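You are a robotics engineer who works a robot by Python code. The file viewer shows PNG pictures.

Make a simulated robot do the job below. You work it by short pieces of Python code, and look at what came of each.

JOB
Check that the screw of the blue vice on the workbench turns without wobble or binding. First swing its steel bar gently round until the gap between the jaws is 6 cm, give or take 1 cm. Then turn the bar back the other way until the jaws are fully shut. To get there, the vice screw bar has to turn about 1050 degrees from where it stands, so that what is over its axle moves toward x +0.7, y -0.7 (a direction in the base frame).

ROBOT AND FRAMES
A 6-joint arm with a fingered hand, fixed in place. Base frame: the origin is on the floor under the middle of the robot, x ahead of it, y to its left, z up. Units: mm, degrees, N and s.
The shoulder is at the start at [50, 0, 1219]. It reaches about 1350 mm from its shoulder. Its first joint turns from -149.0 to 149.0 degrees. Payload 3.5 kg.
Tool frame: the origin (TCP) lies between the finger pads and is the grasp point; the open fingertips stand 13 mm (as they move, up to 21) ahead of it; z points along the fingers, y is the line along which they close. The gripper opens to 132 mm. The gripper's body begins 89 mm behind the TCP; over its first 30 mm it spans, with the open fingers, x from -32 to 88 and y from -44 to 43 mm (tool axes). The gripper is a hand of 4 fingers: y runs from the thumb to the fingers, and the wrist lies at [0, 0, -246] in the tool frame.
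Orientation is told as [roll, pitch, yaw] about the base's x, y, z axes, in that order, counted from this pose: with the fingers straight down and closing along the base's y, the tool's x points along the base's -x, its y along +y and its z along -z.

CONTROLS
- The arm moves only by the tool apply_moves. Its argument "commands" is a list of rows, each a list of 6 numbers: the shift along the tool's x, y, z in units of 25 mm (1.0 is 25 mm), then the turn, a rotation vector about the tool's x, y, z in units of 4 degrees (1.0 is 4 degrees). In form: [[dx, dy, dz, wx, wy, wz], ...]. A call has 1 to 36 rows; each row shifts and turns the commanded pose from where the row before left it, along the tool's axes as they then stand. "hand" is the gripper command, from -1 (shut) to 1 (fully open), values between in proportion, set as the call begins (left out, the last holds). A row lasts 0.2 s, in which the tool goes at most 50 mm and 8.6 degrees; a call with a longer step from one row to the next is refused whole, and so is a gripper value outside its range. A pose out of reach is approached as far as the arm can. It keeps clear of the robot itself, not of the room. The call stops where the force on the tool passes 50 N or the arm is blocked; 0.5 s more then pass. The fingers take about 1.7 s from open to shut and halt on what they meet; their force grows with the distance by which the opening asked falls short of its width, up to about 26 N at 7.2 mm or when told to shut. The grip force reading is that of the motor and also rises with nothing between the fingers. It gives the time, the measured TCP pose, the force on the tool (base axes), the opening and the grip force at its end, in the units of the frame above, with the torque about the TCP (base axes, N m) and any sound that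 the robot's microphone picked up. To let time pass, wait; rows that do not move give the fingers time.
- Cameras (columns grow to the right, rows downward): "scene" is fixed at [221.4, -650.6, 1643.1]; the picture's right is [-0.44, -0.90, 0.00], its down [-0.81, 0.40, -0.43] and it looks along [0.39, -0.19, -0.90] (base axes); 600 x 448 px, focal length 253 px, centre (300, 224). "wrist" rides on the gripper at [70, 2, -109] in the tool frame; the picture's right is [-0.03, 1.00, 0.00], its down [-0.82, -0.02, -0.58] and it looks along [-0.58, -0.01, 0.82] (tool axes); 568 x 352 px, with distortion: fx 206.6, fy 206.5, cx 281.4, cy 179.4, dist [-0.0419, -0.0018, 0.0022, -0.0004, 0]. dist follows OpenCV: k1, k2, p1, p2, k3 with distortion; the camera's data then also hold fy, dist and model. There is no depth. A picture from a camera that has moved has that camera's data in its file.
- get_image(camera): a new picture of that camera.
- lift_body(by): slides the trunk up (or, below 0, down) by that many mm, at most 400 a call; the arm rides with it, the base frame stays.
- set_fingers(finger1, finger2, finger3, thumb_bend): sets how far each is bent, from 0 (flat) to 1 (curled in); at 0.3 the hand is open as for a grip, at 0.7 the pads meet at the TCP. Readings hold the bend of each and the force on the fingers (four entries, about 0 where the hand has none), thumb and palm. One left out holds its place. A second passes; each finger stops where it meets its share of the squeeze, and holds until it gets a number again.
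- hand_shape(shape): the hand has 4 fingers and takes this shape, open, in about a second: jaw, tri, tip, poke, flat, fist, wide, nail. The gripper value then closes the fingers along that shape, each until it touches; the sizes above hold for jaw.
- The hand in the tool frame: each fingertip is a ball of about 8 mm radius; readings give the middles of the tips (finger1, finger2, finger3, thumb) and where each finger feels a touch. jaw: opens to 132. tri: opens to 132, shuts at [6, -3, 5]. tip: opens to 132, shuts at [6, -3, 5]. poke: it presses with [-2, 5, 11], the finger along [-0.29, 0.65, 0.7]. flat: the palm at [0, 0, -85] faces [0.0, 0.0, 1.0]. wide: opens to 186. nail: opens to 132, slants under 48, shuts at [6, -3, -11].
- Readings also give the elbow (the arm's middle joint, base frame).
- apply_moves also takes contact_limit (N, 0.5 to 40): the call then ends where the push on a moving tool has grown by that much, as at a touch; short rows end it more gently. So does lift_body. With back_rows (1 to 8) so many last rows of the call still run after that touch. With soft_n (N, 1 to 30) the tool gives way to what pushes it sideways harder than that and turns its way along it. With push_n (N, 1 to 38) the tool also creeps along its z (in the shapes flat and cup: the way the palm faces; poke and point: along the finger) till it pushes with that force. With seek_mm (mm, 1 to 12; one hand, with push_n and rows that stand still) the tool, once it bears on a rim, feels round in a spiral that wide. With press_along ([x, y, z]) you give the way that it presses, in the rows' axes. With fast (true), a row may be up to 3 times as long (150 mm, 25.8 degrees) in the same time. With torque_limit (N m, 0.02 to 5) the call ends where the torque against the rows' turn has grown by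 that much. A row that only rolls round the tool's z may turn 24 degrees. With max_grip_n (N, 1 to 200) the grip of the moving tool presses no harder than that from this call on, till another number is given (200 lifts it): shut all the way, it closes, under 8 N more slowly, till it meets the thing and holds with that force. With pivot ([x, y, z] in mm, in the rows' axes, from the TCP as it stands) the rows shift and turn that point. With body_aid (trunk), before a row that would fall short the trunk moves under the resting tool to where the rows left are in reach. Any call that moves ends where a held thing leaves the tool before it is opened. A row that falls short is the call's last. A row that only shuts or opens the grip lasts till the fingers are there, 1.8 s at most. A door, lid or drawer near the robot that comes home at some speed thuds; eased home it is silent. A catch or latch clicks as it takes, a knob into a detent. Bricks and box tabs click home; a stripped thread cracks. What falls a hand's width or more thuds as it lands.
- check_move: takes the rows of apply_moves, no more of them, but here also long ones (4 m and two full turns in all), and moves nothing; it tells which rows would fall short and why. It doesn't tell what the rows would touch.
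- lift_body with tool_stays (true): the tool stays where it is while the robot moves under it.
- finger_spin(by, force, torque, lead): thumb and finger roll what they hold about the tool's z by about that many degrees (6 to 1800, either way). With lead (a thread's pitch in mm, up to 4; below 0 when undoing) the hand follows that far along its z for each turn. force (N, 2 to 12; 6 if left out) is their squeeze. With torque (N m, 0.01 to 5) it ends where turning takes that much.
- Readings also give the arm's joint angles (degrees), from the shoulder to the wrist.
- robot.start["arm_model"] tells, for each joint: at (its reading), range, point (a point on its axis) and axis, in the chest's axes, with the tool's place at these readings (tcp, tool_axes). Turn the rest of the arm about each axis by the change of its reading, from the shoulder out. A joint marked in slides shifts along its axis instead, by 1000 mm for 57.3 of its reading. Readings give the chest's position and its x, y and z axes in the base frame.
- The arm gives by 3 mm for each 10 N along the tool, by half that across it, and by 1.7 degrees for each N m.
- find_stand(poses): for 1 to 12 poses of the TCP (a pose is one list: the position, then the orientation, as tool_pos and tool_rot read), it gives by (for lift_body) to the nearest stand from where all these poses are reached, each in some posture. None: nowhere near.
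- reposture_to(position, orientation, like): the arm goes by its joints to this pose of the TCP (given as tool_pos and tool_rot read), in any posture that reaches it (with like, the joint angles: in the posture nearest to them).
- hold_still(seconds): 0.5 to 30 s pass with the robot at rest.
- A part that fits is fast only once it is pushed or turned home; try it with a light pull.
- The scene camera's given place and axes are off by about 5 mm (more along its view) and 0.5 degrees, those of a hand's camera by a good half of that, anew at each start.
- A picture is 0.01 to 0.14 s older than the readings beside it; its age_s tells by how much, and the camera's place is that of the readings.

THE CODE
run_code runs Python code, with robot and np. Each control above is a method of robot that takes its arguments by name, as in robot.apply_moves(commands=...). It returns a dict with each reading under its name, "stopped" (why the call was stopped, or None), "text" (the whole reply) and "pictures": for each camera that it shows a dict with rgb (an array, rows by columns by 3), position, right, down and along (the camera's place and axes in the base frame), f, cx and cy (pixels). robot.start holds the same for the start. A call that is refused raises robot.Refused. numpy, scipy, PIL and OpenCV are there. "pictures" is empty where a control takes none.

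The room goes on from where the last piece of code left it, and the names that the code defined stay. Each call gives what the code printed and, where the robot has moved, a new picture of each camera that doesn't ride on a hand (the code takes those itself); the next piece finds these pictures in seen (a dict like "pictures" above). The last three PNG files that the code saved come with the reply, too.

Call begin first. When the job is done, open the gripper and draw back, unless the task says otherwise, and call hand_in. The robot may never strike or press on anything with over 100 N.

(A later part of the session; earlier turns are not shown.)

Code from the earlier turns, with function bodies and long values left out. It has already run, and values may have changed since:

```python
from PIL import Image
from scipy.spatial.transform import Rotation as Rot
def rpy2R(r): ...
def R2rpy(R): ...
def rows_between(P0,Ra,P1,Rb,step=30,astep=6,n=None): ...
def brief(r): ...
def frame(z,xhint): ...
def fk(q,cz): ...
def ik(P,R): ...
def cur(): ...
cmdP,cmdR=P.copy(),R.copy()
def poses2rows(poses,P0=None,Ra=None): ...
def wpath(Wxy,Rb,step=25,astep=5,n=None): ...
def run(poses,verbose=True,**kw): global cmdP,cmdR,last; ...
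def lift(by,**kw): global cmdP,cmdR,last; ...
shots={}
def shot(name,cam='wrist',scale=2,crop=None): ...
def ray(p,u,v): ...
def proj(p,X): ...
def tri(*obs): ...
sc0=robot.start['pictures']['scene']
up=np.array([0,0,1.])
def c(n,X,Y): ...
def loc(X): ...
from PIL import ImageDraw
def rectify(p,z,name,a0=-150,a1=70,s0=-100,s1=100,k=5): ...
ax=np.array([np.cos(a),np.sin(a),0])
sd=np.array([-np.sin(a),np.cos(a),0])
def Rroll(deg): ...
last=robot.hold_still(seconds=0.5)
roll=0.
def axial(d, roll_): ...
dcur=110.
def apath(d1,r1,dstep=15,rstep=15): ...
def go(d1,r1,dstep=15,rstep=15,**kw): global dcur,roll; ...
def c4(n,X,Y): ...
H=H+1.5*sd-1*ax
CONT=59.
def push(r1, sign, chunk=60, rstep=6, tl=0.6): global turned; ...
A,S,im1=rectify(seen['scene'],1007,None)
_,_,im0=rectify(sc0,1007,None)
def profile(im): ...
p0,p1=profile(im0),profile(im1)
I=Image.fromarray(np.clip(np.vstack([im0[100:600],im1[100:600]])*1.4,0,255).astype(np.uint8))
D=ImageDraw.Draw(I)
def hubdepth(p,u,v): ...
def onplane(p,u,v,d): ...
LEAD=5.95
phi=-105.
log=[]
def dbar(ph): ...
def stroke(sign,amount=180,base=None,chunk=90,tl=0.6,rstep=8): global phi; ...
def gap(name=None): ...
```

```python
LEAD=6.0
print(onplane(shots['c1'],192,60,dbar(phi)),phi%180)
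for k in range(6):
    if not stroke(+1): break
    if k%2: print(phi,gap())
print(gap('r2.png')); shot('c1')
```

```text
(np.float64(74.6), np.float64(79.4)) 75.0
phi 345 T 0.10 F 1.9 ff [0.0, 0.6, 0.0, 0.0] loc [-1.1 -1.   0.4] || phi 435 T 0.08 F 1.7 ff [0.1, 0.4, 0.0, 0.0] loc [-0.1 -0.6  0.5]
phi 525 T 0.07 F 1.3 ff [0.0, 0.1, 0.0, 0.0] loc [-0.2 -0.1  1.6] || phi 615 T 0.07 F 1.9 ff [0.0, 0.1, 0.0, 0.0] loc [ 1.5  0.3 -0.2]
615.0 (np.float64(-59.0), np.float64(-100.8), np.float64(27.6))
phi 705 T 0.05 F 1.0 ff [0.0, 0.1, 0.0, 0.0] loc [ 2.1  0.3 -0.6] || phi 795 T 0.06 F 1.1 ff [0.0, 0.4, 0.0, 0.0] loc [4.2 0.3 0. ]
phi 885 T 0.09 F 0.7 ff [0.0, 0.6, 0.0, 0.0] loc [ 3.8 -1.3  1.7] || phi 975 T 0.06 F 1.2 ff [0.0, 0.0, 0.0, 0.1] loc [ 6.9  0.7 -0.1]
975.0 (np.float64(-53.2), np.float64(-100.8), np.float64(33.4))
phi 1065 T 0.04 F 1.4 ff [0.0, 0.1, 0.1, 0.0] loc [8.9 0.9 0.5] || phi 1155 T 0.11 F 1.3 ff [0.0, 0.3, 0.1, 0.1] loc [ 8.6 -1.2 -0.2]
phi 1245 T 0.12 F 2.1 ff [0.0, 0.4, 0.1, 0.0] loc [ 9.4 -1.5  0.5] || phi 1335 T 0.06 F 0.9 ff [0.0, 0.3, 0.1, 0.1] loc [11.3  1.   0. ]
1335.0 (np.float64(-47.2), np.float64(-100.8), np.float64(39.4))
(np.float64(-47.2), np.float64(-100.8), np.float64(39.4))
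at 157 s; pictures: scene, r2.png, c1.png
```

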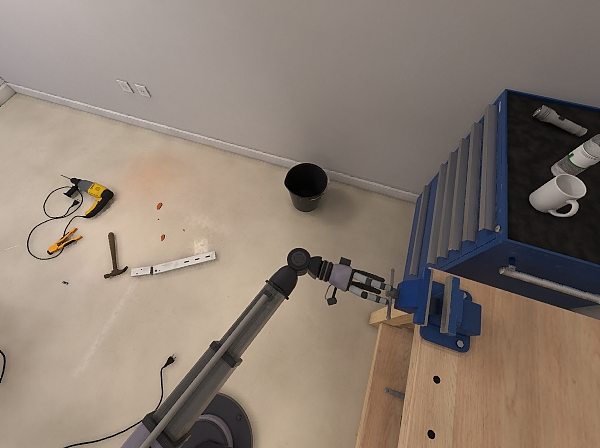

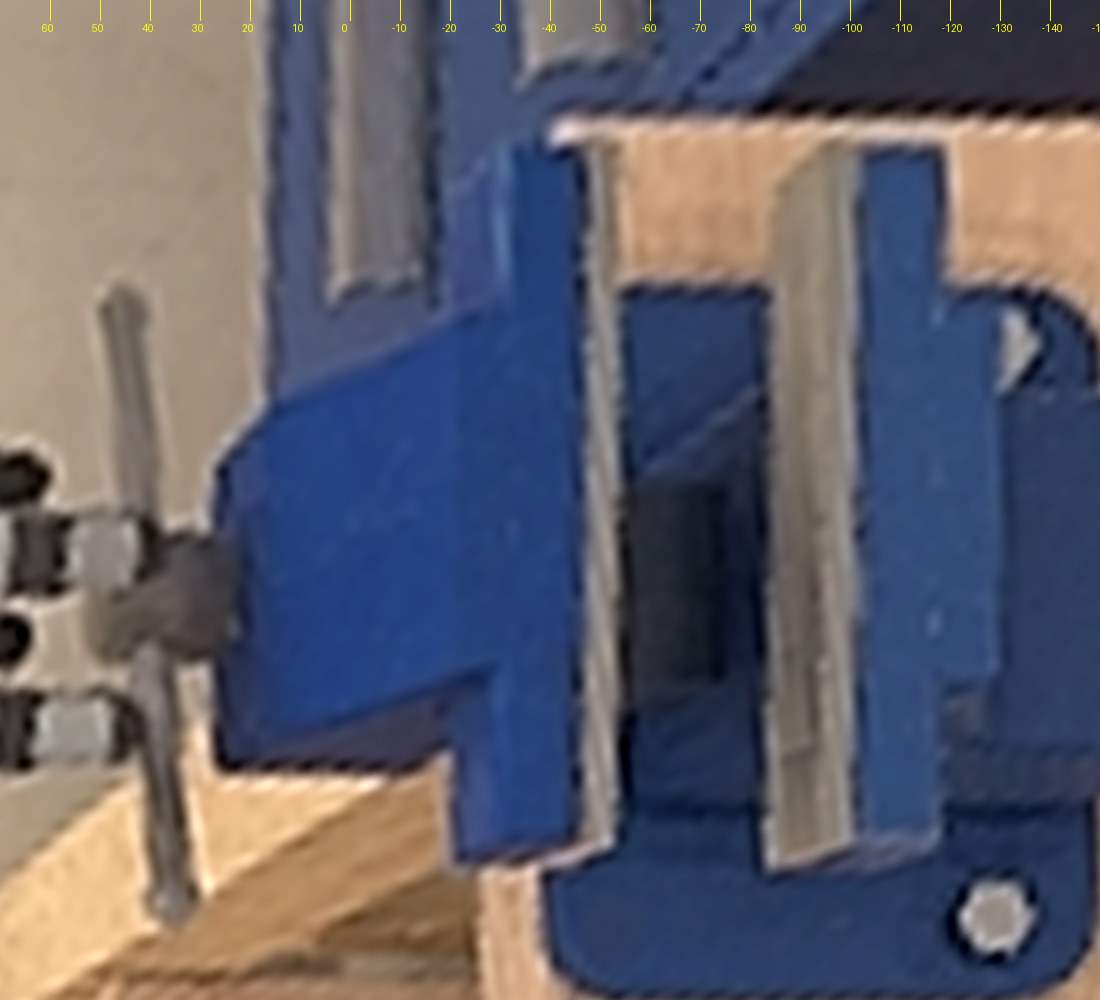

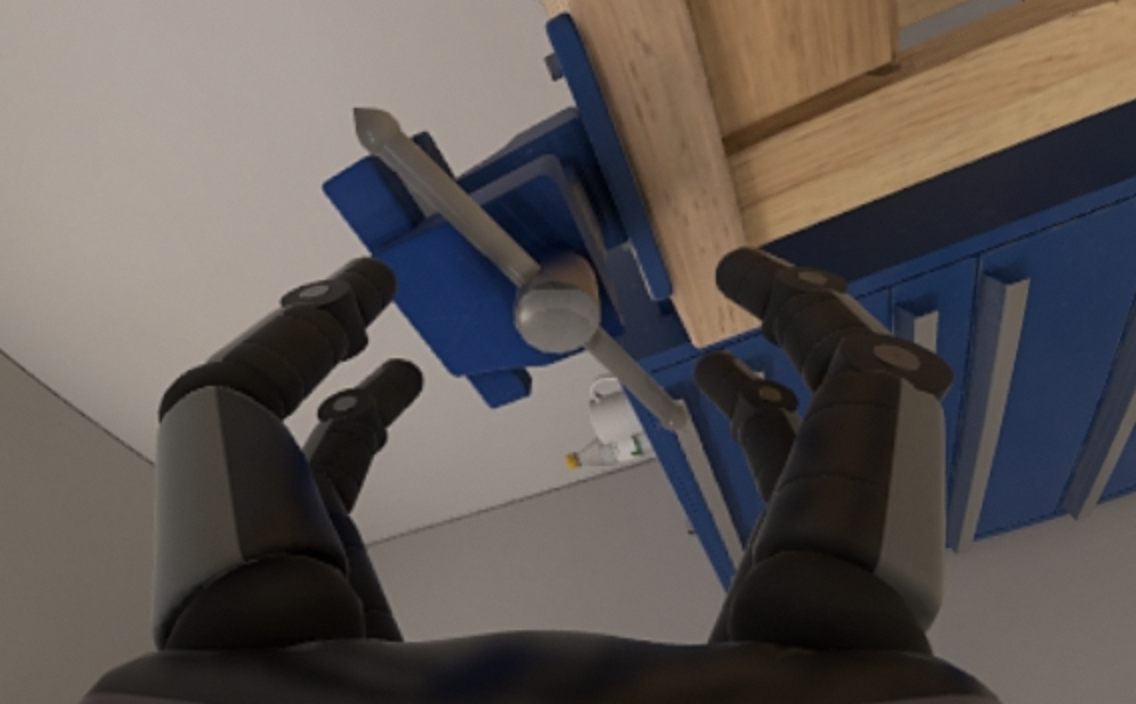

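```python
def resync():
    global cmdP,last,dcur
    last=robot.hold_still(seconds=.5)
    m=np.array(last['tool_pos']); cmdP=np.array([m[0],m[1],cmdP[2]]); dcur=float((cmdP-H)@ax)
def stroke(sign,amount=180,chunk=90,tl=0.6,rstep=8,leave=True):
    global phi
    c0=(phi+sign*CONT)
    lo=-130 if sign>0 else -50
    c0=(c0-lo)%180+lo
    if sign>0 and c0+amount>168: c0-=180
    if sign<0 and c0-amount<-168: c0+=180
    s=c0-sign*24
    assert -169<s<169 and -169<c0+sign*amount<169,(s,c0)
    resync()
    assert go(dbar(phi)+30,roll,verbose=False)
    assert go(dcur,s,rstep=22,verbose=False)
    resync()
    if not go(dbar(phi)-1.5,s,dstep=5,contact_limit=5,verbose=False): return False
    if not go(dcur,c0-sign*4,rstep=7,torque_limit=tl,verbose=False): return False
    p0=phi; done=0; out=[]
    while done<amount-.5:
        done=min(amount,done+chunk)
        ok=go(dbar(p0+sign*done)-1.5,c0+sign*done,rstep=rstep,torque_limit=tl,verbose=False)
        phi=p0+(roll-c0)
        T=float(np.array(last['torque'])@ax); log.append((phi,T))
        out.append('phi %.0f T %.2f F %.1f ff %s off %s'%(phi,T,np.linalg.norm(last['contact_force']),last['finger forces'][:4],(loc(last['tool_pos'])-[dbar(phi),0,0]).round(1)))
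        if not ok: print(' || '.join(out)); return False
    print(' || '.join(out))
    if leave:
        assert go(dcur,roll-sign*20,rstep=7,verbose=False)
        assert go(dbar(phi)+30,roll,verbose=False)
    return True
for k in range(7):
    if not stroke(+1): break
    if k%2: print(phi,gap())
print(phi,gap('r2.png')); shot('c1')
```

```text
phi 1425 T 0.11 F 1.4 ff [0.0, 0.8, 0.0, 0.0] off [-0.8 -0.6 -0.1] || phi 1515 T 0.09 F 1.9 ff [0.0, 0.4, 0.0, 0.0] off [-1.8 -0.7  1.4]
phi 1605 T 0.05 F 1.2 ff [0.1, 0.1, 0.0, 0.1] off [-0.9  0.8 -0.4] || phi 1695 T 0.10 F 1.4 ff [0.0, 0.4, 0.0, 0.1] off [-1.4  1.3  1.8]
1695.0 (np.float64(-41.4), np.float64(-100.8), np.float64(45.2))
phi 1785 T 0.07 F 1.0 ff [0.1, 0.7, 0.0, 0.0] off [-3.4  0.4  1.8] || phi 1875 T 0.08 F 1.2 ff [0.1, 0.7, 0.0, 0.1] off [-2.2 -0.6  0.4]
phi 1965 T 0.08 F 0.6 ff [0.0, 0.9, 0.0, 0.0] off [-1.4 -0.3  1. ] || phi 2055 T 0.07 F 1.1 ff [0.1, 1.3, 0.0, 0.0] off [-1.4 -1.8  0.6]
2055.0 (np.float64(-35.4), np.float64(-100.8), np.float64(51.2))
phi 2145 T 0.10 F 0.4 ff [0.0, 0.8, 0.1, 0.0] off [-1.9  0.1  0.5] || phi 2235 T 0.11 F 0.9 ff [0.0, 0.6, 0.1, 0.1] off [-1.6 -0.3  0. ]
phi 2325 T 0.03 F 1.2 ff [0.1, 0.6, 0.0, 0.0] off [-2.2 -1.3  0.1] || phi 2415 T 0.06 F 0.4 ff [0.0, 0.5, 0.0, 0.1] off [-2.  -0.3 -0.1]
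2415.0 (np.float64(-29.4), np.float64(-100.8), np.float64(57.2))
phi 2505 T 0.09 F 0.9 ff [0.1, 0.7, 0.0, 0.0] off [-1.8  0.   0.3] || phi 2595 T 0.10 F 0.5 ff [0.0, 1.0, 0.0, 0.0] off [-3.1 -0.4  0.7]
2595.0 (np.float64(-26.4), np.float64(-100.8), np.float64(60.2))
at 256 s; pictures: scene, r2.png, c1.png
```

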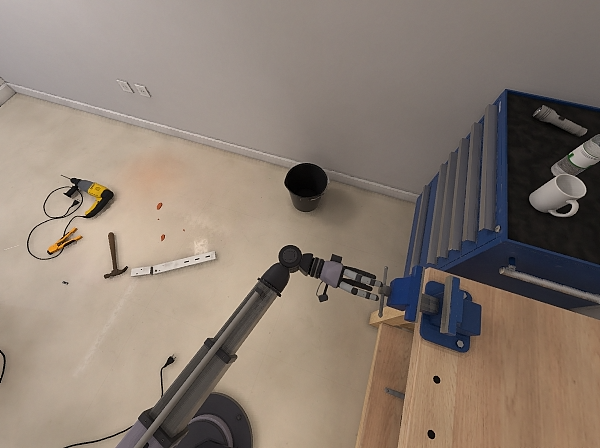

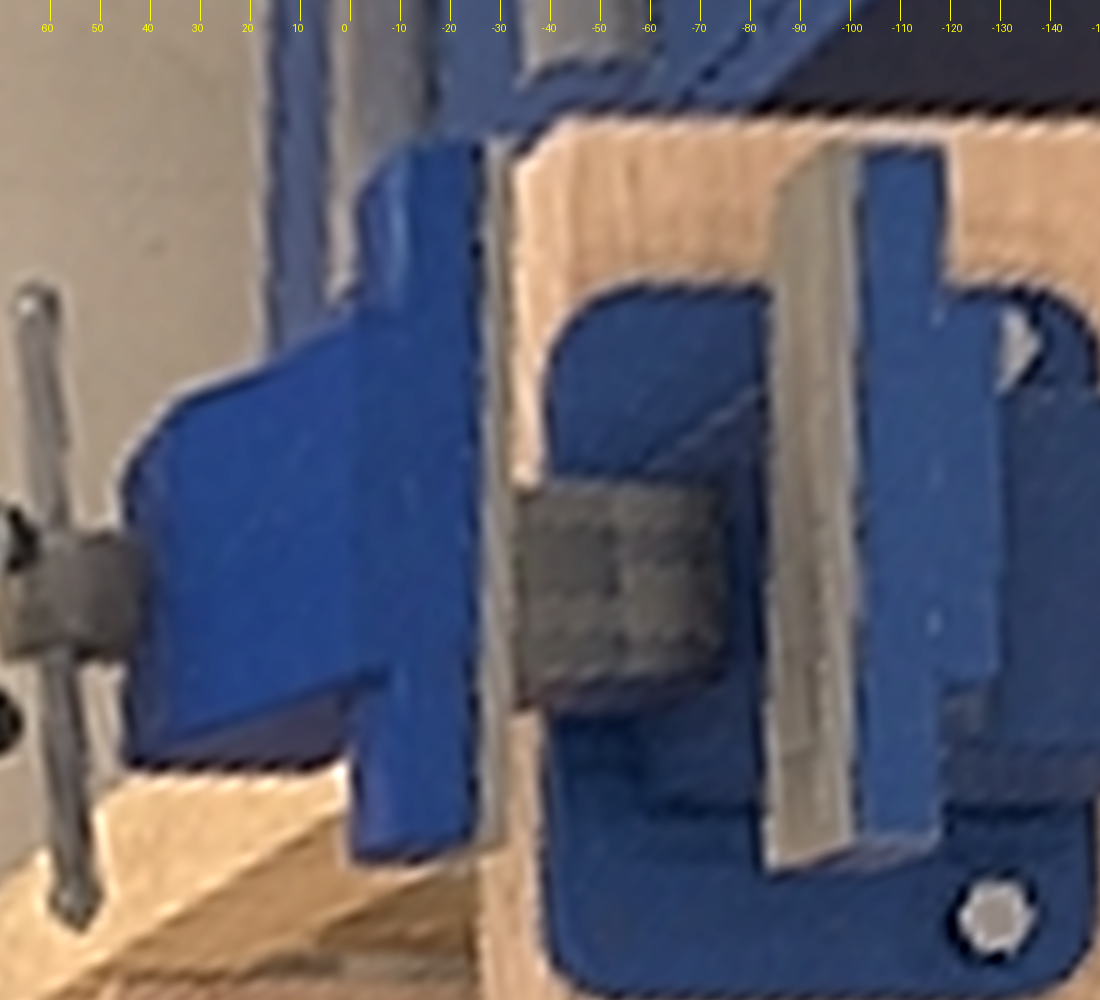

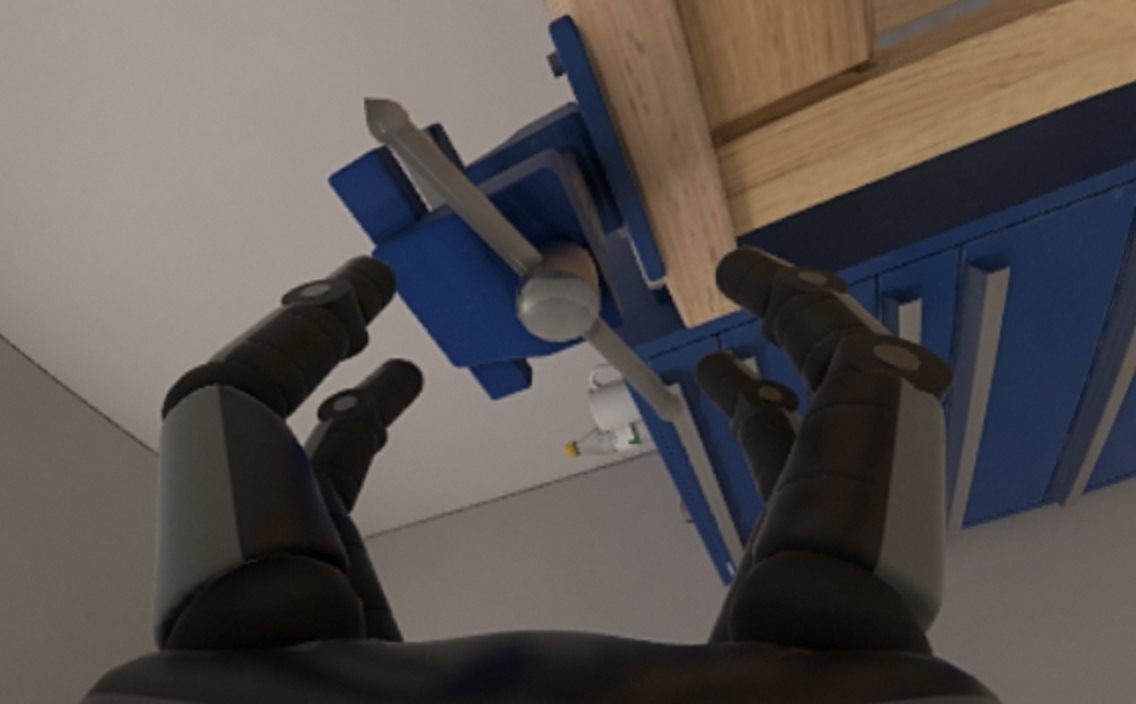

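```python
robot.hold_still(seconds=3)
print(gap())
for k in range(10):
    if not stroke(-1): break
    if k%2: print(phi,gap())
print(phi,gap('r2.png')); shot('c1')
```

```text
(np.float64(-26.4), np.float64(-100.8), np.float64(60.2))
phi 2505 T -0.11 F 1.3 ff [0.9, 0.0, 0.9, 0.1] off [-1.4  0.4  1.7] || phi 2415 T -0.11 F 1.2 ff [0.3, 0.0, 1.4, 0.1] off [-2.1  0.1  1.7]
phi 2325 T -0.08 F 1.0 ff [0.9, 0.0, 0.7, 0.1] off [-1.8 -0.1  0.7] || phi 2235 T -0.11 F 1.4 ff [0.3, 0.0, 1.3, 0.0] off [-1.2 -0.1  0.6]
2235.0 (np.float64(-32.4), np.float64(-100.8), np.float64(54.2))
phi 2145 T -0.06 F 0.6 ff [0.5, 0.0, 1.0, 0.0] off [-1.9  0.2  1.3] || phi 2055 T -0.04 F 0.5 ff [0.3, 0.0, 0.7, 0.0] off [-0.6  0.4  1. ]
phi 1965 T -0.08 F 0.4 ff [1.0, 0.0, 0.8, 0.0] off [-2.1  0.2  1.3] || phi 1875 T -0.10 F 1.6 ff [0.3, 0.1, 1.4, 0.0] off [-1.4 -0.   0.7]
1875.0 (np.float64(-38.2), np.float64(-100.8), np.float64(48.4))
phi 1785 T -0.08 F 1.3 ff [0.5, 0.0, 0.8, 0.0] off [-2.6  0.4 -0.7] || phi 1695 T -0.13 F 0.6 ff [0.8, 0.0, 0.9, 0.0] off [-2.9  1.   1.3]
phi 1605 T -0.08 F 1.0 ff [0.0, 0.0, 1.2, 0.1] off [-1.6  0.3 -0.1] || phi 1515 T -0.10 F 0.9 ff [0.9, 0.0, 0.7, 0.0] off [-0.4  1.3  1. ]
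1515.0 (np.float64(-44.2), np.float64(-100.8), np.float64(42.4))
phi 1425 T -0.09 F 0.7 ff [0.6, 0.0, 0.8, 0.0] off [ 0.4 -0.6 -0.7] || phi 1335 T -0.13 F 1.2 ff [0.5, 0.0, 1.3, 0.0] off [-1.4 -0.8  0.5]
phi 1245 T -0.08 F 2.0 ff [1.5, 0.1, 0.3, 0.0] off [-1.8 -0.1  0.2] || phi 1155 T -0.06 F 0.8 ff [0.5, 0.1, 1.1, 0.1] off [-2.7 -0.7  1.6]
1155.0 (np.float64(-50.2), np.float64(-100.8), np.float64(36.4))
phi 1065 T -0.03 F 0.8 ff [0.0, 0.0, 0.7, 0.1] off [-2.2  0.2  1.2] || phi 975 T -0.10 F 0.5 ff [0.7, 0.0, 1.0, 0.0] off [-1.8  1.2  0.6]
phi 885 T -0.04 F 0.7 ff [0.7, 0.0, 0.4, 0.0] off [-0.9  0.3  0.8] || phi 795 T -0.08 F 1.5 ff [0.6, 0.0, 0.9, 0.0] off [-0.8 -0.8  0.3]
795.0 (np.float64(-56.0), np.float64(-100.8), np.float64(30.6))
795.0 (np.float64(-56.0), np.float64(-100.8), np.float64(30.6))
at 401 s; pictures: scene, r2.png, c1.png
```

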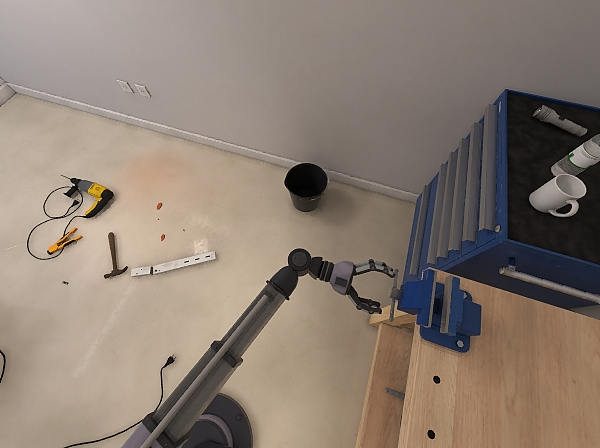

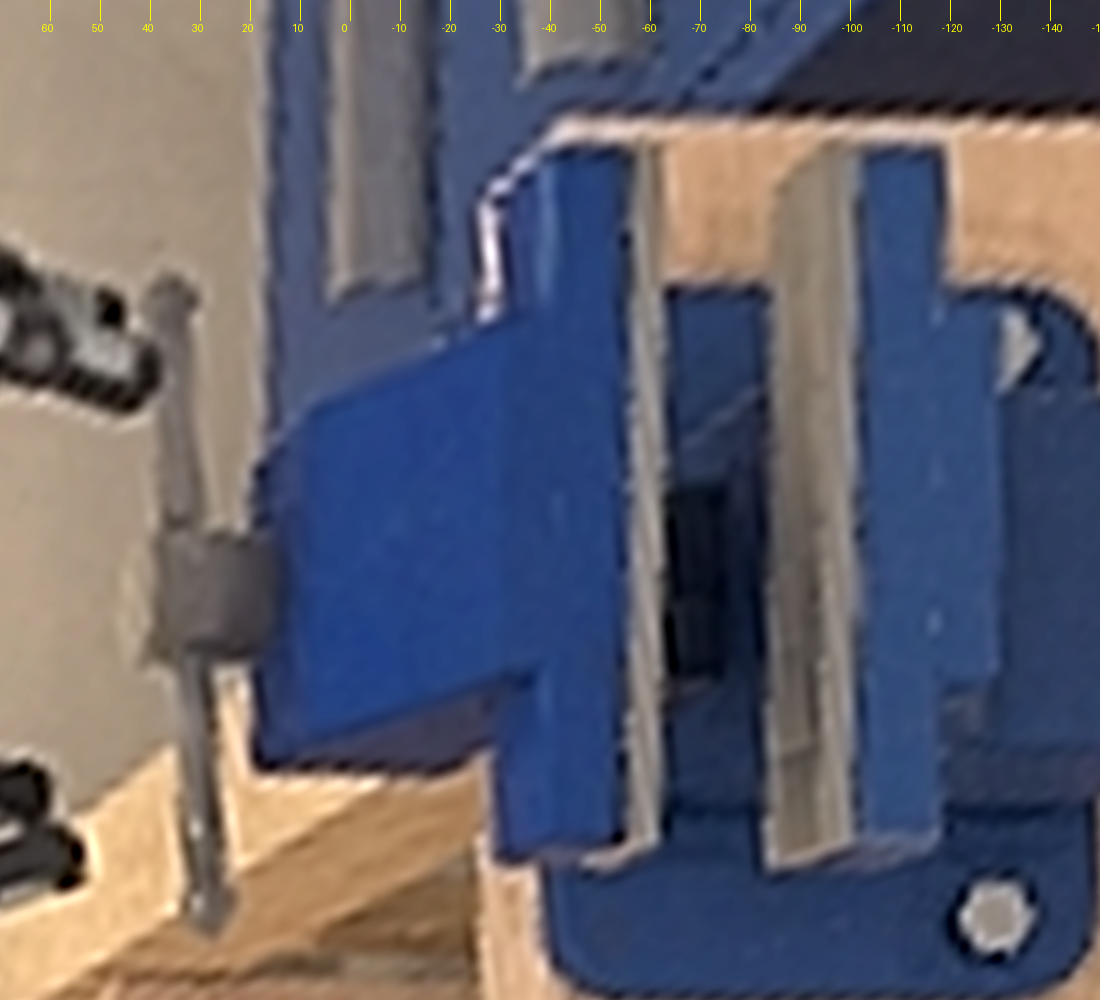

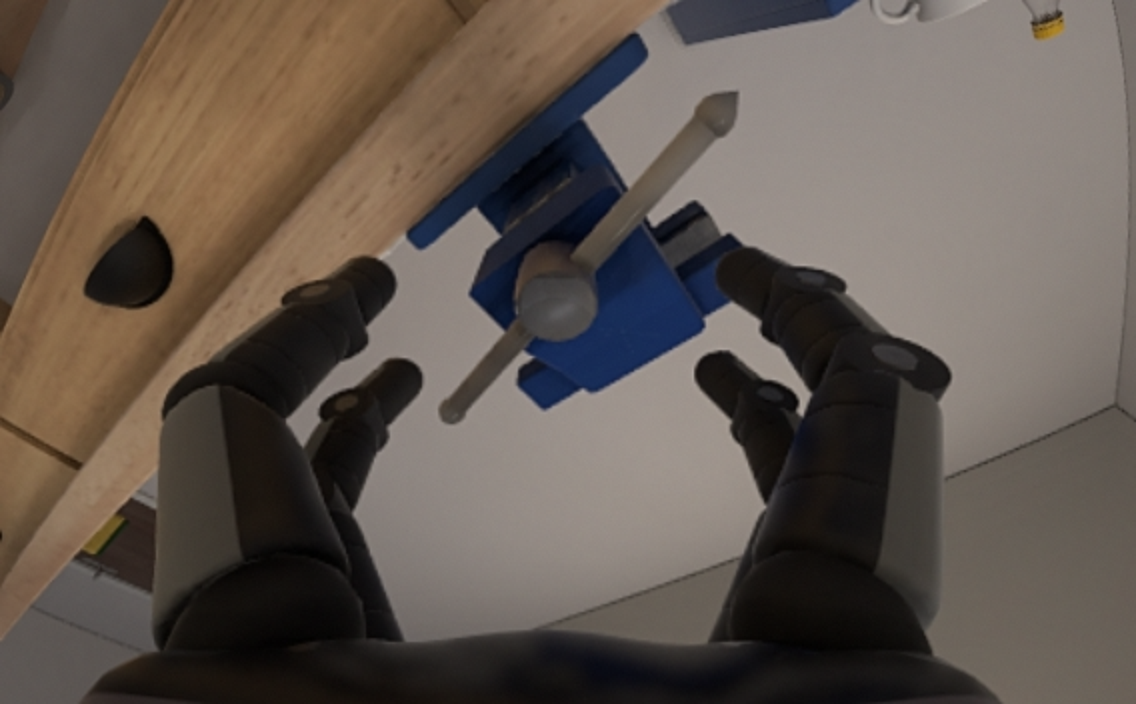

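```python
for k in range(8):
    if not stroke(-1,tl=0.4): break
    if k%2: print(phi,gap())
print(phi,gap('r2.png')); shot('c1')
```

```text
phi 705 T -0.09 F 1.7 ff [1.7, 0.1, 0.0, 0.0] off [-2.8 -0.3  0.1] || phi 615 T -0.12 F 1.0 ff [0.4, 0.0, 1.2, 0.0] off [-1.5 -1.   0. ]
phi 525 T -0.11 F 1.2 ff [1.5, 0.0, 0.4, 0.1] off [-1.5 -1.2  1.1] || phi 435 T -0.08 F 1.0 ff [0.2, 0.0, 1.5, 0.1] off [-0.8  0.   0. ]
435.0 (np.float64(-62.0), np.float64(-100.8), np.float64(24.6))
phi 345 T -0.08 F 0.4 ff [0.7, 0.0, 1.3, 0.1] off [-3.2  1.1  1.5] || phi 255 T -0.11 F 1.2 ff [0.9, 0.0, 0.7, 0.0] off [-0.4  2.4  2.1]
phi 165 T -0.09 F 1.0 ff [1.0, 0.0, 0.3, 0.0] off [0.2 0.6 0.3] || phi 75 T -0.10 F 1.3 ff [0.8, 0.0, 0.9, 0.0] off [-0.5  0.3 -0.9]
75.0 (np.float64(-68.0), np.float64(-100.8), np.float64(18.6))
phi -15 T -0.08 F 0.8 ff [0.9, 0.0, 0.9, 0.0] off [-1.7  1.2  0.3] || phi -105 T -0.10 F 0.6 ff [0.6, 0.1, 0.9, 0.0] off [-1.8  0.6  0.4]
phi -195 T -0.09 F 1.2 ff [0.9, 0.0, 0.4, 0.0] off [-2.3 -1.5  0.3] || phi -285 T -0.10 F 1.3 ff [0.7, 0.1, 1.0, 0.1] off [-1.4 -0.5  1. ]
-285.0 (np.float64(-74.0), np.float64(-100.8), np.float64(12.6))
phi -375 T -0.13 F 2.1 ff [1.7, 0.0, 0.3, 0.1] off [-0.8 -0.2  0.3] || phi -465 T -0.12 F 0.9 ff [0.9, 0.1, 0.7, 0.1] off [-0.7 -1.7 -0.4]
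phi -555 T -0.15 F 1.9 ff [0.5, 0.0, 1.0, 0.1] off [-0.2  2.4 -0.3] || phi -645 T -0.08 F 1.3 ff [0.6, 0.0, 0.6, 0.1] off [-0.8  1.2 -0.7]
-645.0 (np.float64(-28.4), np.float64(-100.8), np.float64(58.2))
-645.0 (np.float64(-28.4), np.float64(-100.8), np.float64(58.2))
at 515 s; pictures: scene, r2.png, c1.png
```

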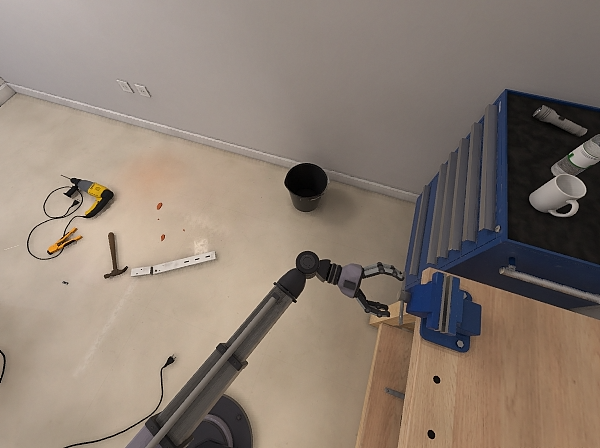

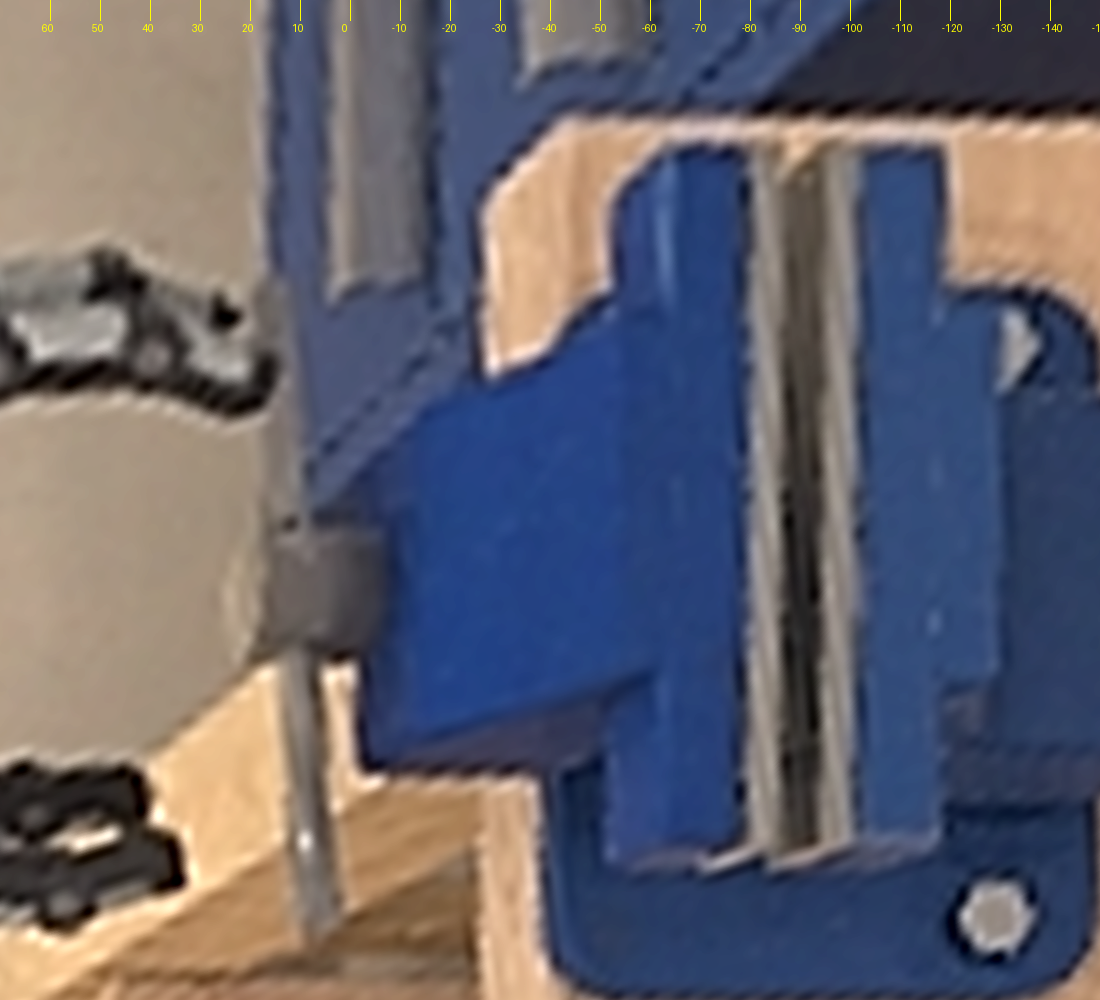

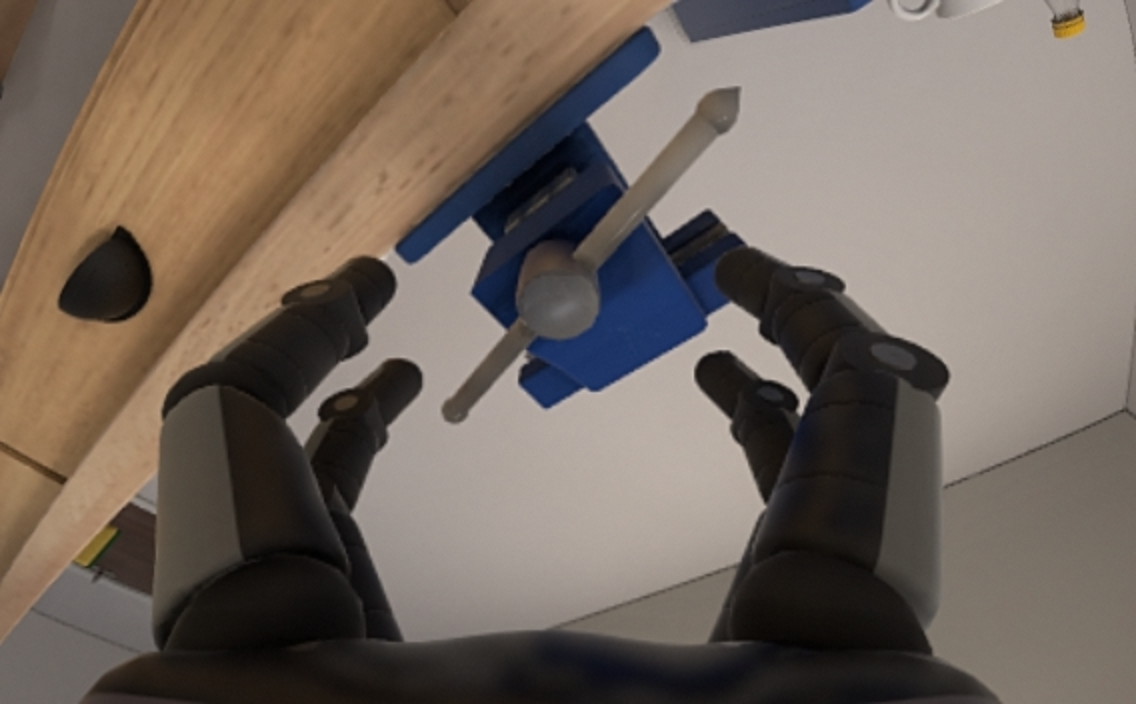

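```python
def gap(name=None):
    p=robot.get_image(camera='scene')['pictures']['scene']
    A,S,im=rectify(p,1007,name); m=np.abs(S)<55; pr=im[m].astype(float).mean(0)[:,0]
    i0=np.argmax(A<-60); i=i0+np.argmax(pr[i0:]>65)
    j=np.where((pr>68)&(A>-110))[0][-1]
    return round(A[i],1),round(A[j],1),round(A[i]-A[j]-14.2,1)
print(gap())
for k in range(2):
    ok=stroke(-1,tl=0.3,chunk=45,rstep=3)
    print(phi,gap())
    if not ok: break
print(phi,gap('r2.png')); shot('c1')
```

```text
(np.float64(-79.8), np.float64(-100.8), np.float64(6.8))
phi -690 T -0.08 F 0.7 ff [0.5, 0.0, 0.8, 0.0] off [-2.   0.2  0.1] || phi -735 T -0.10 F 0.4 ff [0.9, 0.0, 0.8, 0.0] off [-1.8  0.5  1.4] || phi -780 T -0.07 F 1.9 ff [0.3, 0.1, 0.9, 0.0] off [-1.7 -0.2  1. ] || phi -825 T -0.09 F 0.9 ff [0.8, 0.0, 0.9, 0.0] off [-2.1 -0.9  1.1]
-825.0 (np.float64(-82.8), np.float64(-100.8), np.float64(3.8))
time_s: 558.1
tool_pos: [200.1, -961.7, 926.0]
tool_rot: [90.5, -61.7, 134.7]
contact_force: [-0.4, -0.4, 0.0]
torque: [-0.27, -0.25, -0.02]
grip_width: 95.1
finger_force: 0.2
shape: jaw
bend: [0.41, 0.42, 0.41, 0.41]
finger forces: [3.0, 0.0, 3.8, 0.0, 0.0, 0.0]
fingertips: [[18.9, 55.0, 5.0], [-17.7, 54.2, 4.6], [-17.7, -55.4, 5.3], [17.6, -54.7, 6.2]]
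touch: [[24.3, 53.8, -2.1], -, [-23.4, -55.3, -2.1], -]
joint angles: [67.7, 0.0, 10.6, 10.6, 89.7, 67.2, -151.6]
elbow: [336.4, -695.6, 927.6]
joints allow a turn about the tool's z of: [320.0, -20.0]
trunk travel left (down, up): [-591.0, 379.0]
chest position: [-0.1, 0.6, 926.5]
chest axes: [[1.0, 0.0, 0.0], [0.0, 1.0, 0.0001], [0.0, -0.0001, 1.0]]
stopped in row 13: the torque grew by the amount asked; the commanded pose is now the measured one
phi -870 T -0.10 F 1.9 ff [1.7, 0.0, 0.1, 0.0] off [-1.5  0.5 -0.3] || phi -915 T -0.08 F 1.8 ff [1.7, 0.0, 0.0, 0.0] off [-0.9  0.4  0.1] || phi -960 T -0.13 F 1.2 ff [1.2, 0.1, 0.5, 0.1] off [-1.2 -0.4  0.4] || phi -993 T -0.37 F 0.6 ff [3.0, 0.0, 3.8, 0.0] off [-1.6 -1.3  0. ]
-992.6 (np.float64(-85.6), np.float64(-100.8), np.float64(1.0))
-992.6 (np.float64(-85.6), np.float64(-100.8), np.float64(1.0))
at 558 s; pictures: scene, r2.png, c1.png
```

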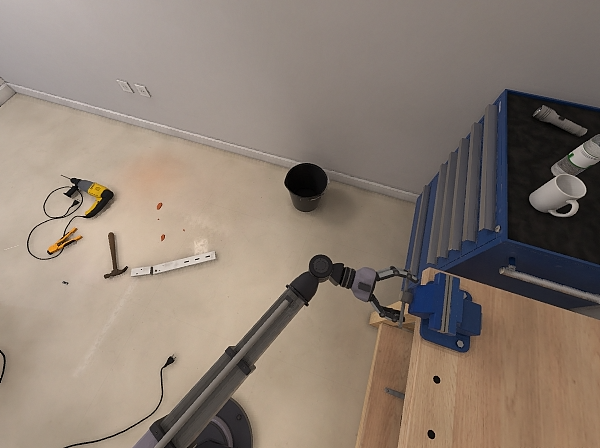

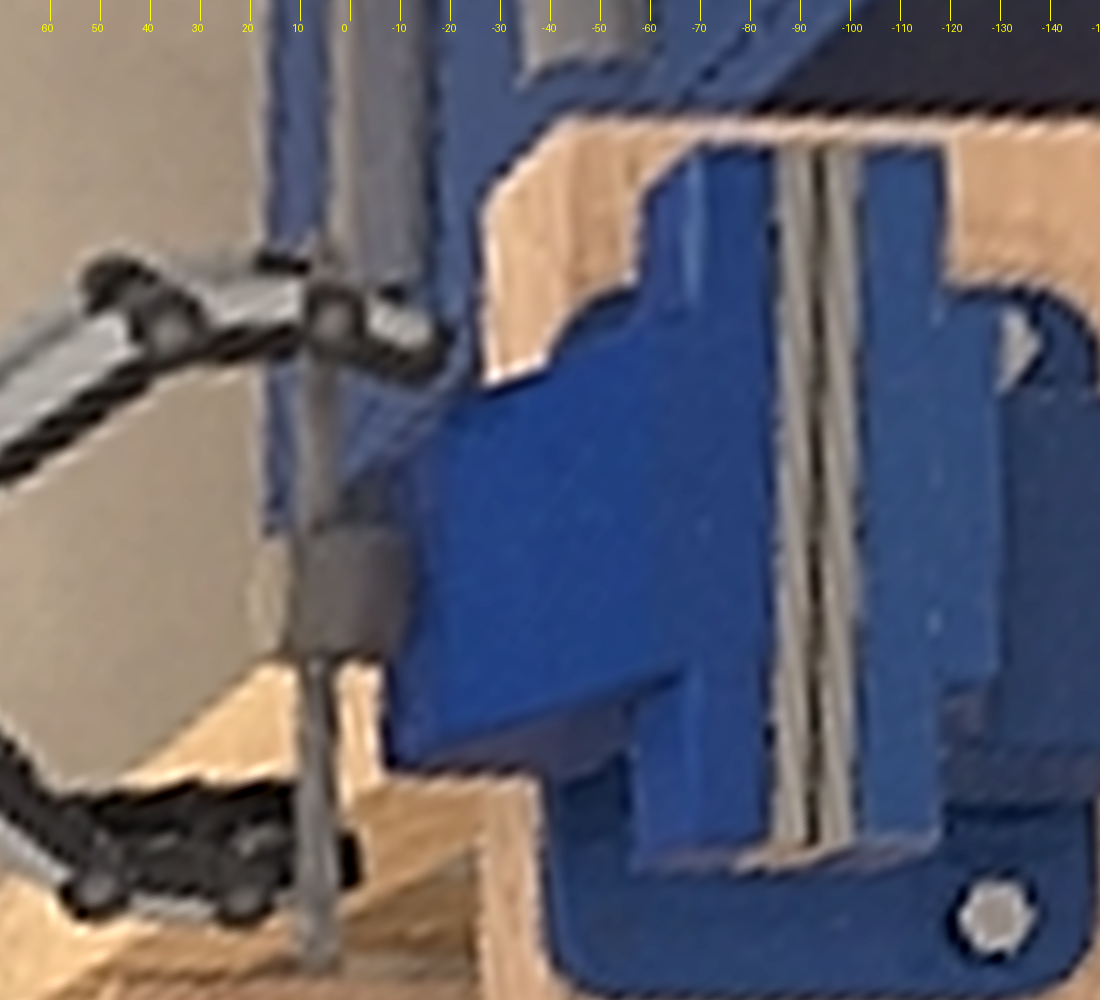

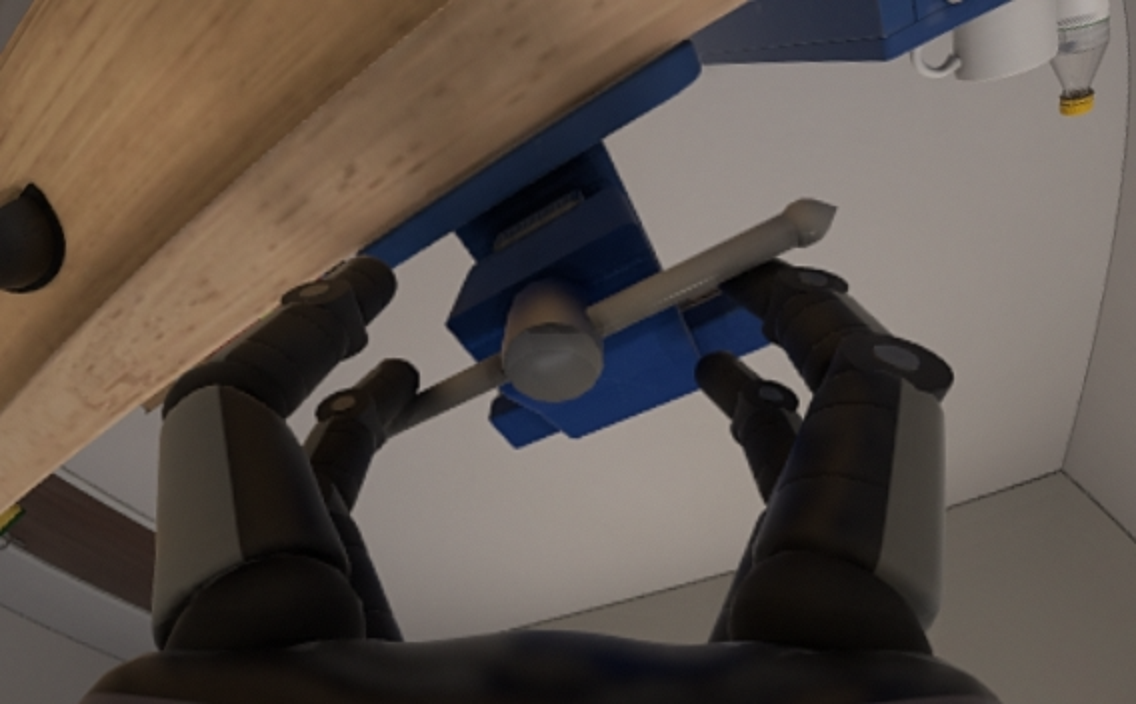

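```python
def barangle(name):
    p=shot(name); return p
print(onplane(shots['c1'],404,111.5,dbar(phi)))
r_start=roll
for k in range(3):
    Rn=cmdR@Rot.from_rotvec([0,0,np.radians(-1.0)]).as_matrix()
    Rn2=Rn@Rot.from_rotvec([0,0,np.radians(-1.0)]).as_matrix()
    ok=run([(cmdP.copy(),Rn),(cmdP.copy(),Rn2)],verbose=False,torque_limit=0.35)
    T=float(np.array(last['torque'])@ax)
    print(last['joint angles'][6],round(T,2),last['finger forces'],last['fingertips'])
    if not ok or abs(T)>0.75: break
roll=last['joint angles'][6]
shot('c2'); print(gap('r3.png'))
```

```text
(np.float64(-90.2), np.float64(75.4))
time_s: 559.1
tool_pos: [199.9, -961.5, 925.8]
tool_rot: [90.4, -61.7, 134.7]
contact_force: [0.7, 0.2, -1.3]
torque: [-0.34, -0.34, -0.04]
grip_width: 95.5
finger_force: 0.1
shape: jaw
bend: [0.41, 0.42, 0.41, 0.41]
finger forces: [3.5, 0.0, 4.4, 0.0, 0.1, 0.0]
fingertips: [[18.9, 55.6, 5.5], [-17.7, 54.2, 4.6], [-17.7, -55.4, 5.3], [17.6, -54.7, 6.2]]
touch: [[23.5, 53.8, -0.9], -, [-23.2, -55.2, -0.1], -]
joint angles: [67.7, 0.0, 10.6, 10.6, 89.8, 67.1, -151.6]
elbow: [336.4, -695.6, 927.6]
joints allow a turn about the tool's z of: [320.0, -20.0]
trunk travel left (down, up): [-591.0, 379.0]
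chest position: [-0.1, 0.5, 926.5]
chest axes: [[1.0, 0.0, 0.0], [0.0, 1.0, 0.0001], [0.0, -0.0001, 1.0]]
stopped in row 2: the torque grew by the amount asked; the commanded pose is now the measured one
-151.6 -0.48 [3.5, 0.0, 4.4, 0.0, 0.1, 0.0] [[18.9, 55.6, 5.5], [-17.7, 54.2, 4.6], [-17.7, -55.4, 5.3], [17.6, -54.7, 6.2]]
(np.float64(-85.6), np.float64(-100.8), np.float64(1.0))
at 559 s; pictures: scene, c2.png, r3.png
```

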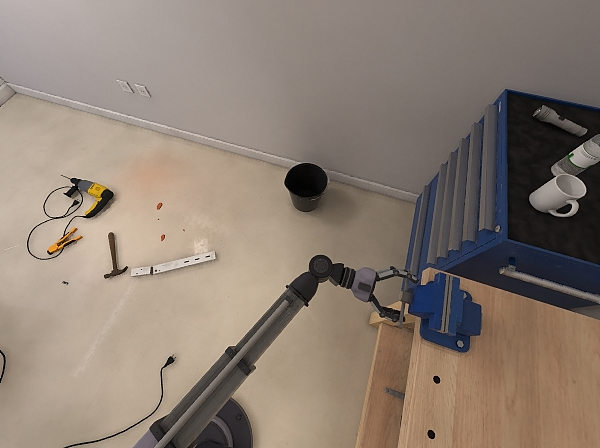

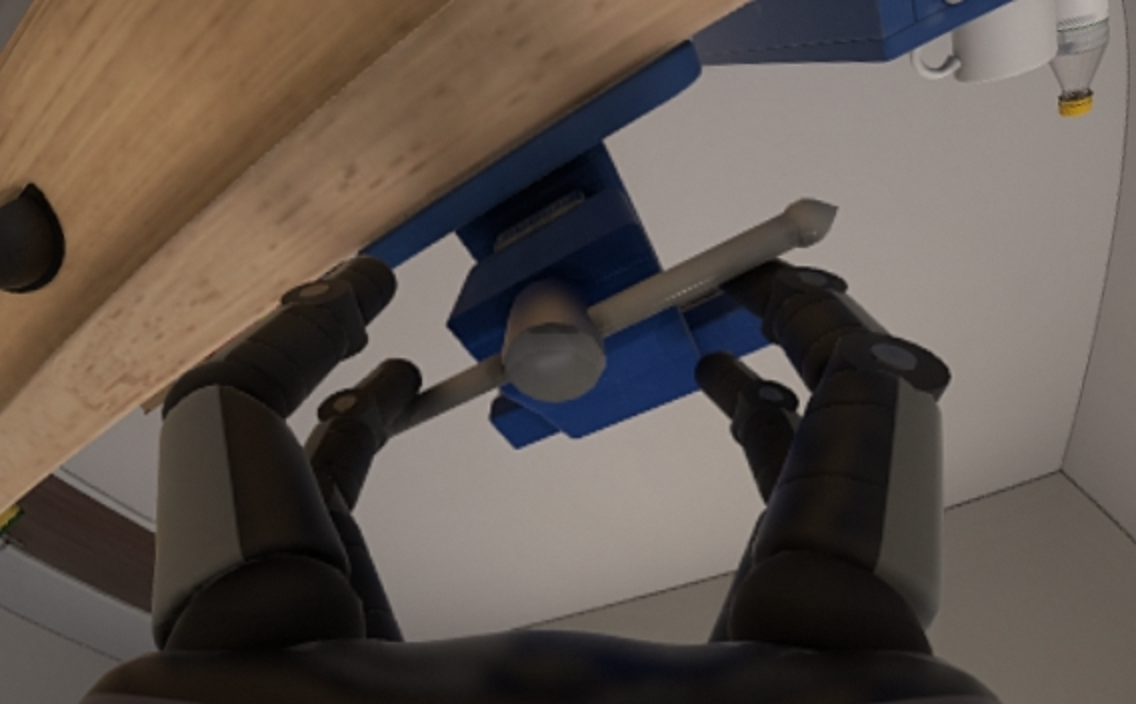

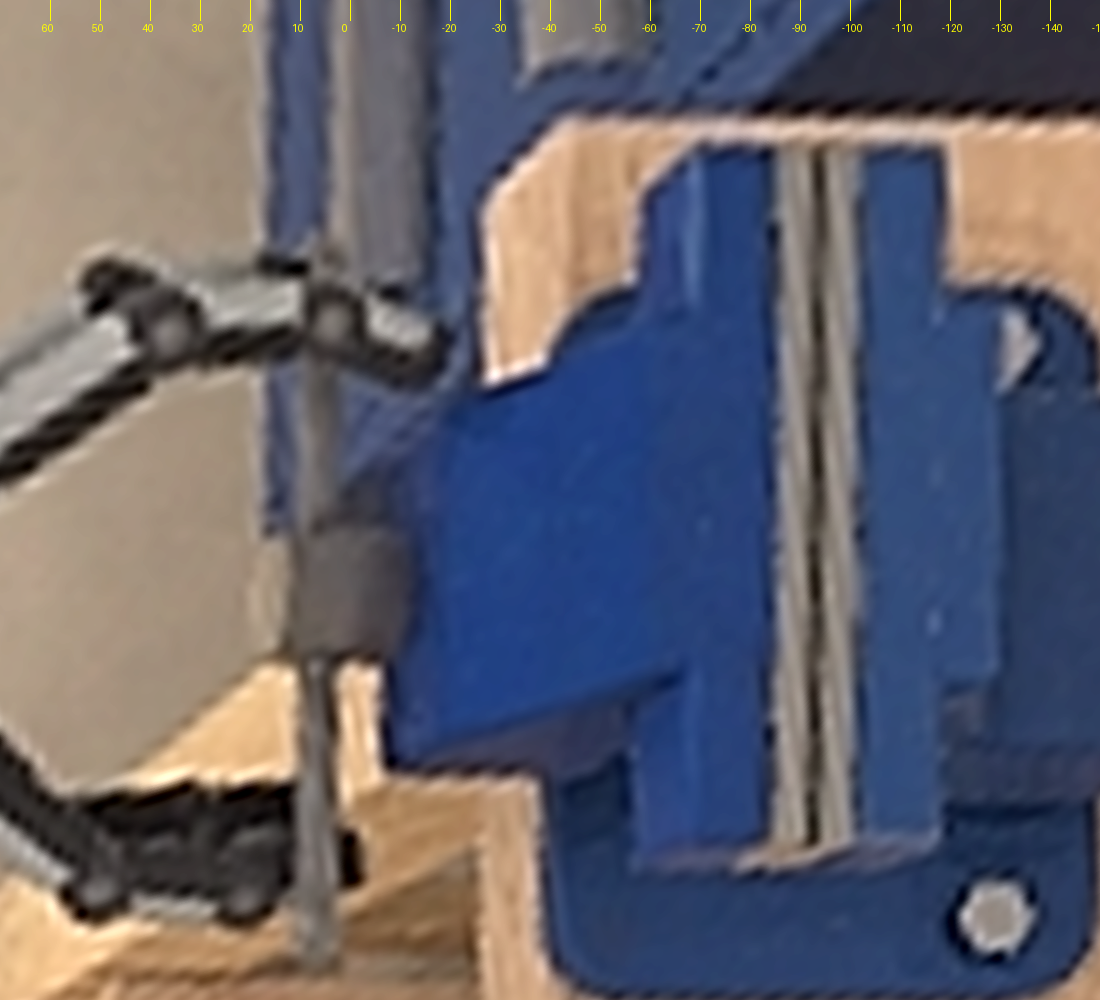

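```python
dcur=float((cmdP-H)@ax)
cmdP[2]=H[2]
print(go(dcur,roll+20,rstep=4))
print(go(dbar(phi)+60,roll,dstep=8))
print(go(dcur,0,rstep=20))
print(go(90,0,hand=1))
lift(230)
print(go.__name__, loc(last['tool_pos']))
robot.hold_still(seconds=1)
shot('f1',scale=4,crop=(180,110,390,300)); print(gap('r4.png'))
T=np.abs(np.array(log)[:-1,1]); print('torque',T.min(),T.mean(),T.max())
```

```text
t 560.9 stop None pos [200.1, -960.2, 926.5] rot [90.1, -42.4, 135.1] F [0.3, -0.4, 0.0] T [0.03, 0.01, -0.03] J [67.6, 0.0, 10.6, 10.6, 89.9, 67.3, -132.3] chest 926.5
True
t 563.1 stop None pos [242.6, -915.6, 925.4] rot [90.1, -42.4, 135.1] F [-0.5, -0.3, 0.6] T [0.0, 0.05, -0.03] J [63.7, 0.0, 9.9, 9.9, 89.9, 71.2, -132.3] chest 926.5
True
t 565.0 stop None pos [242.3, -916.8, 926.6] rot [112.4, 89.4, 157.7] F [0.2, 0.3, -0.1] T [0.03, 0.01, 0.03] J [63.8, 0.0, 9.9, 9.9, 89.8, 70.9, -0.5] chest 926.5
True
t 566.2 stop None pos [276.8, -878.9, 926.7] rot [107.5, 89.2, 152.7] F [0.9, 0.3, -0.2] T [-0.02, -0.02, 0.02] J [60.3, 0.0, 9.5, 9.5, 89.8, 74.3, -0.6] chest 926.5
True
t 569.3 stop None pos [277.8, -880.4, 1155.0] rot [117.4, 89.1, 162.6] F [-0.1, -0.1, -0.2] T [-0.01, 0.01, -0.01] J [60.4, 0.0, 9.5, 9.5, 89.6, 74.3, -0.6] chest 1154.3
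go [ 90.9   0.9 229. ]
(np.float64(-85.6), np.float64(-100.8), np.float64(1.0))
torque 0.028284098930002312 0.08718986574382707 0.1484668367496475
at 570 s; pictures: scene, f1.png, r4.png
```

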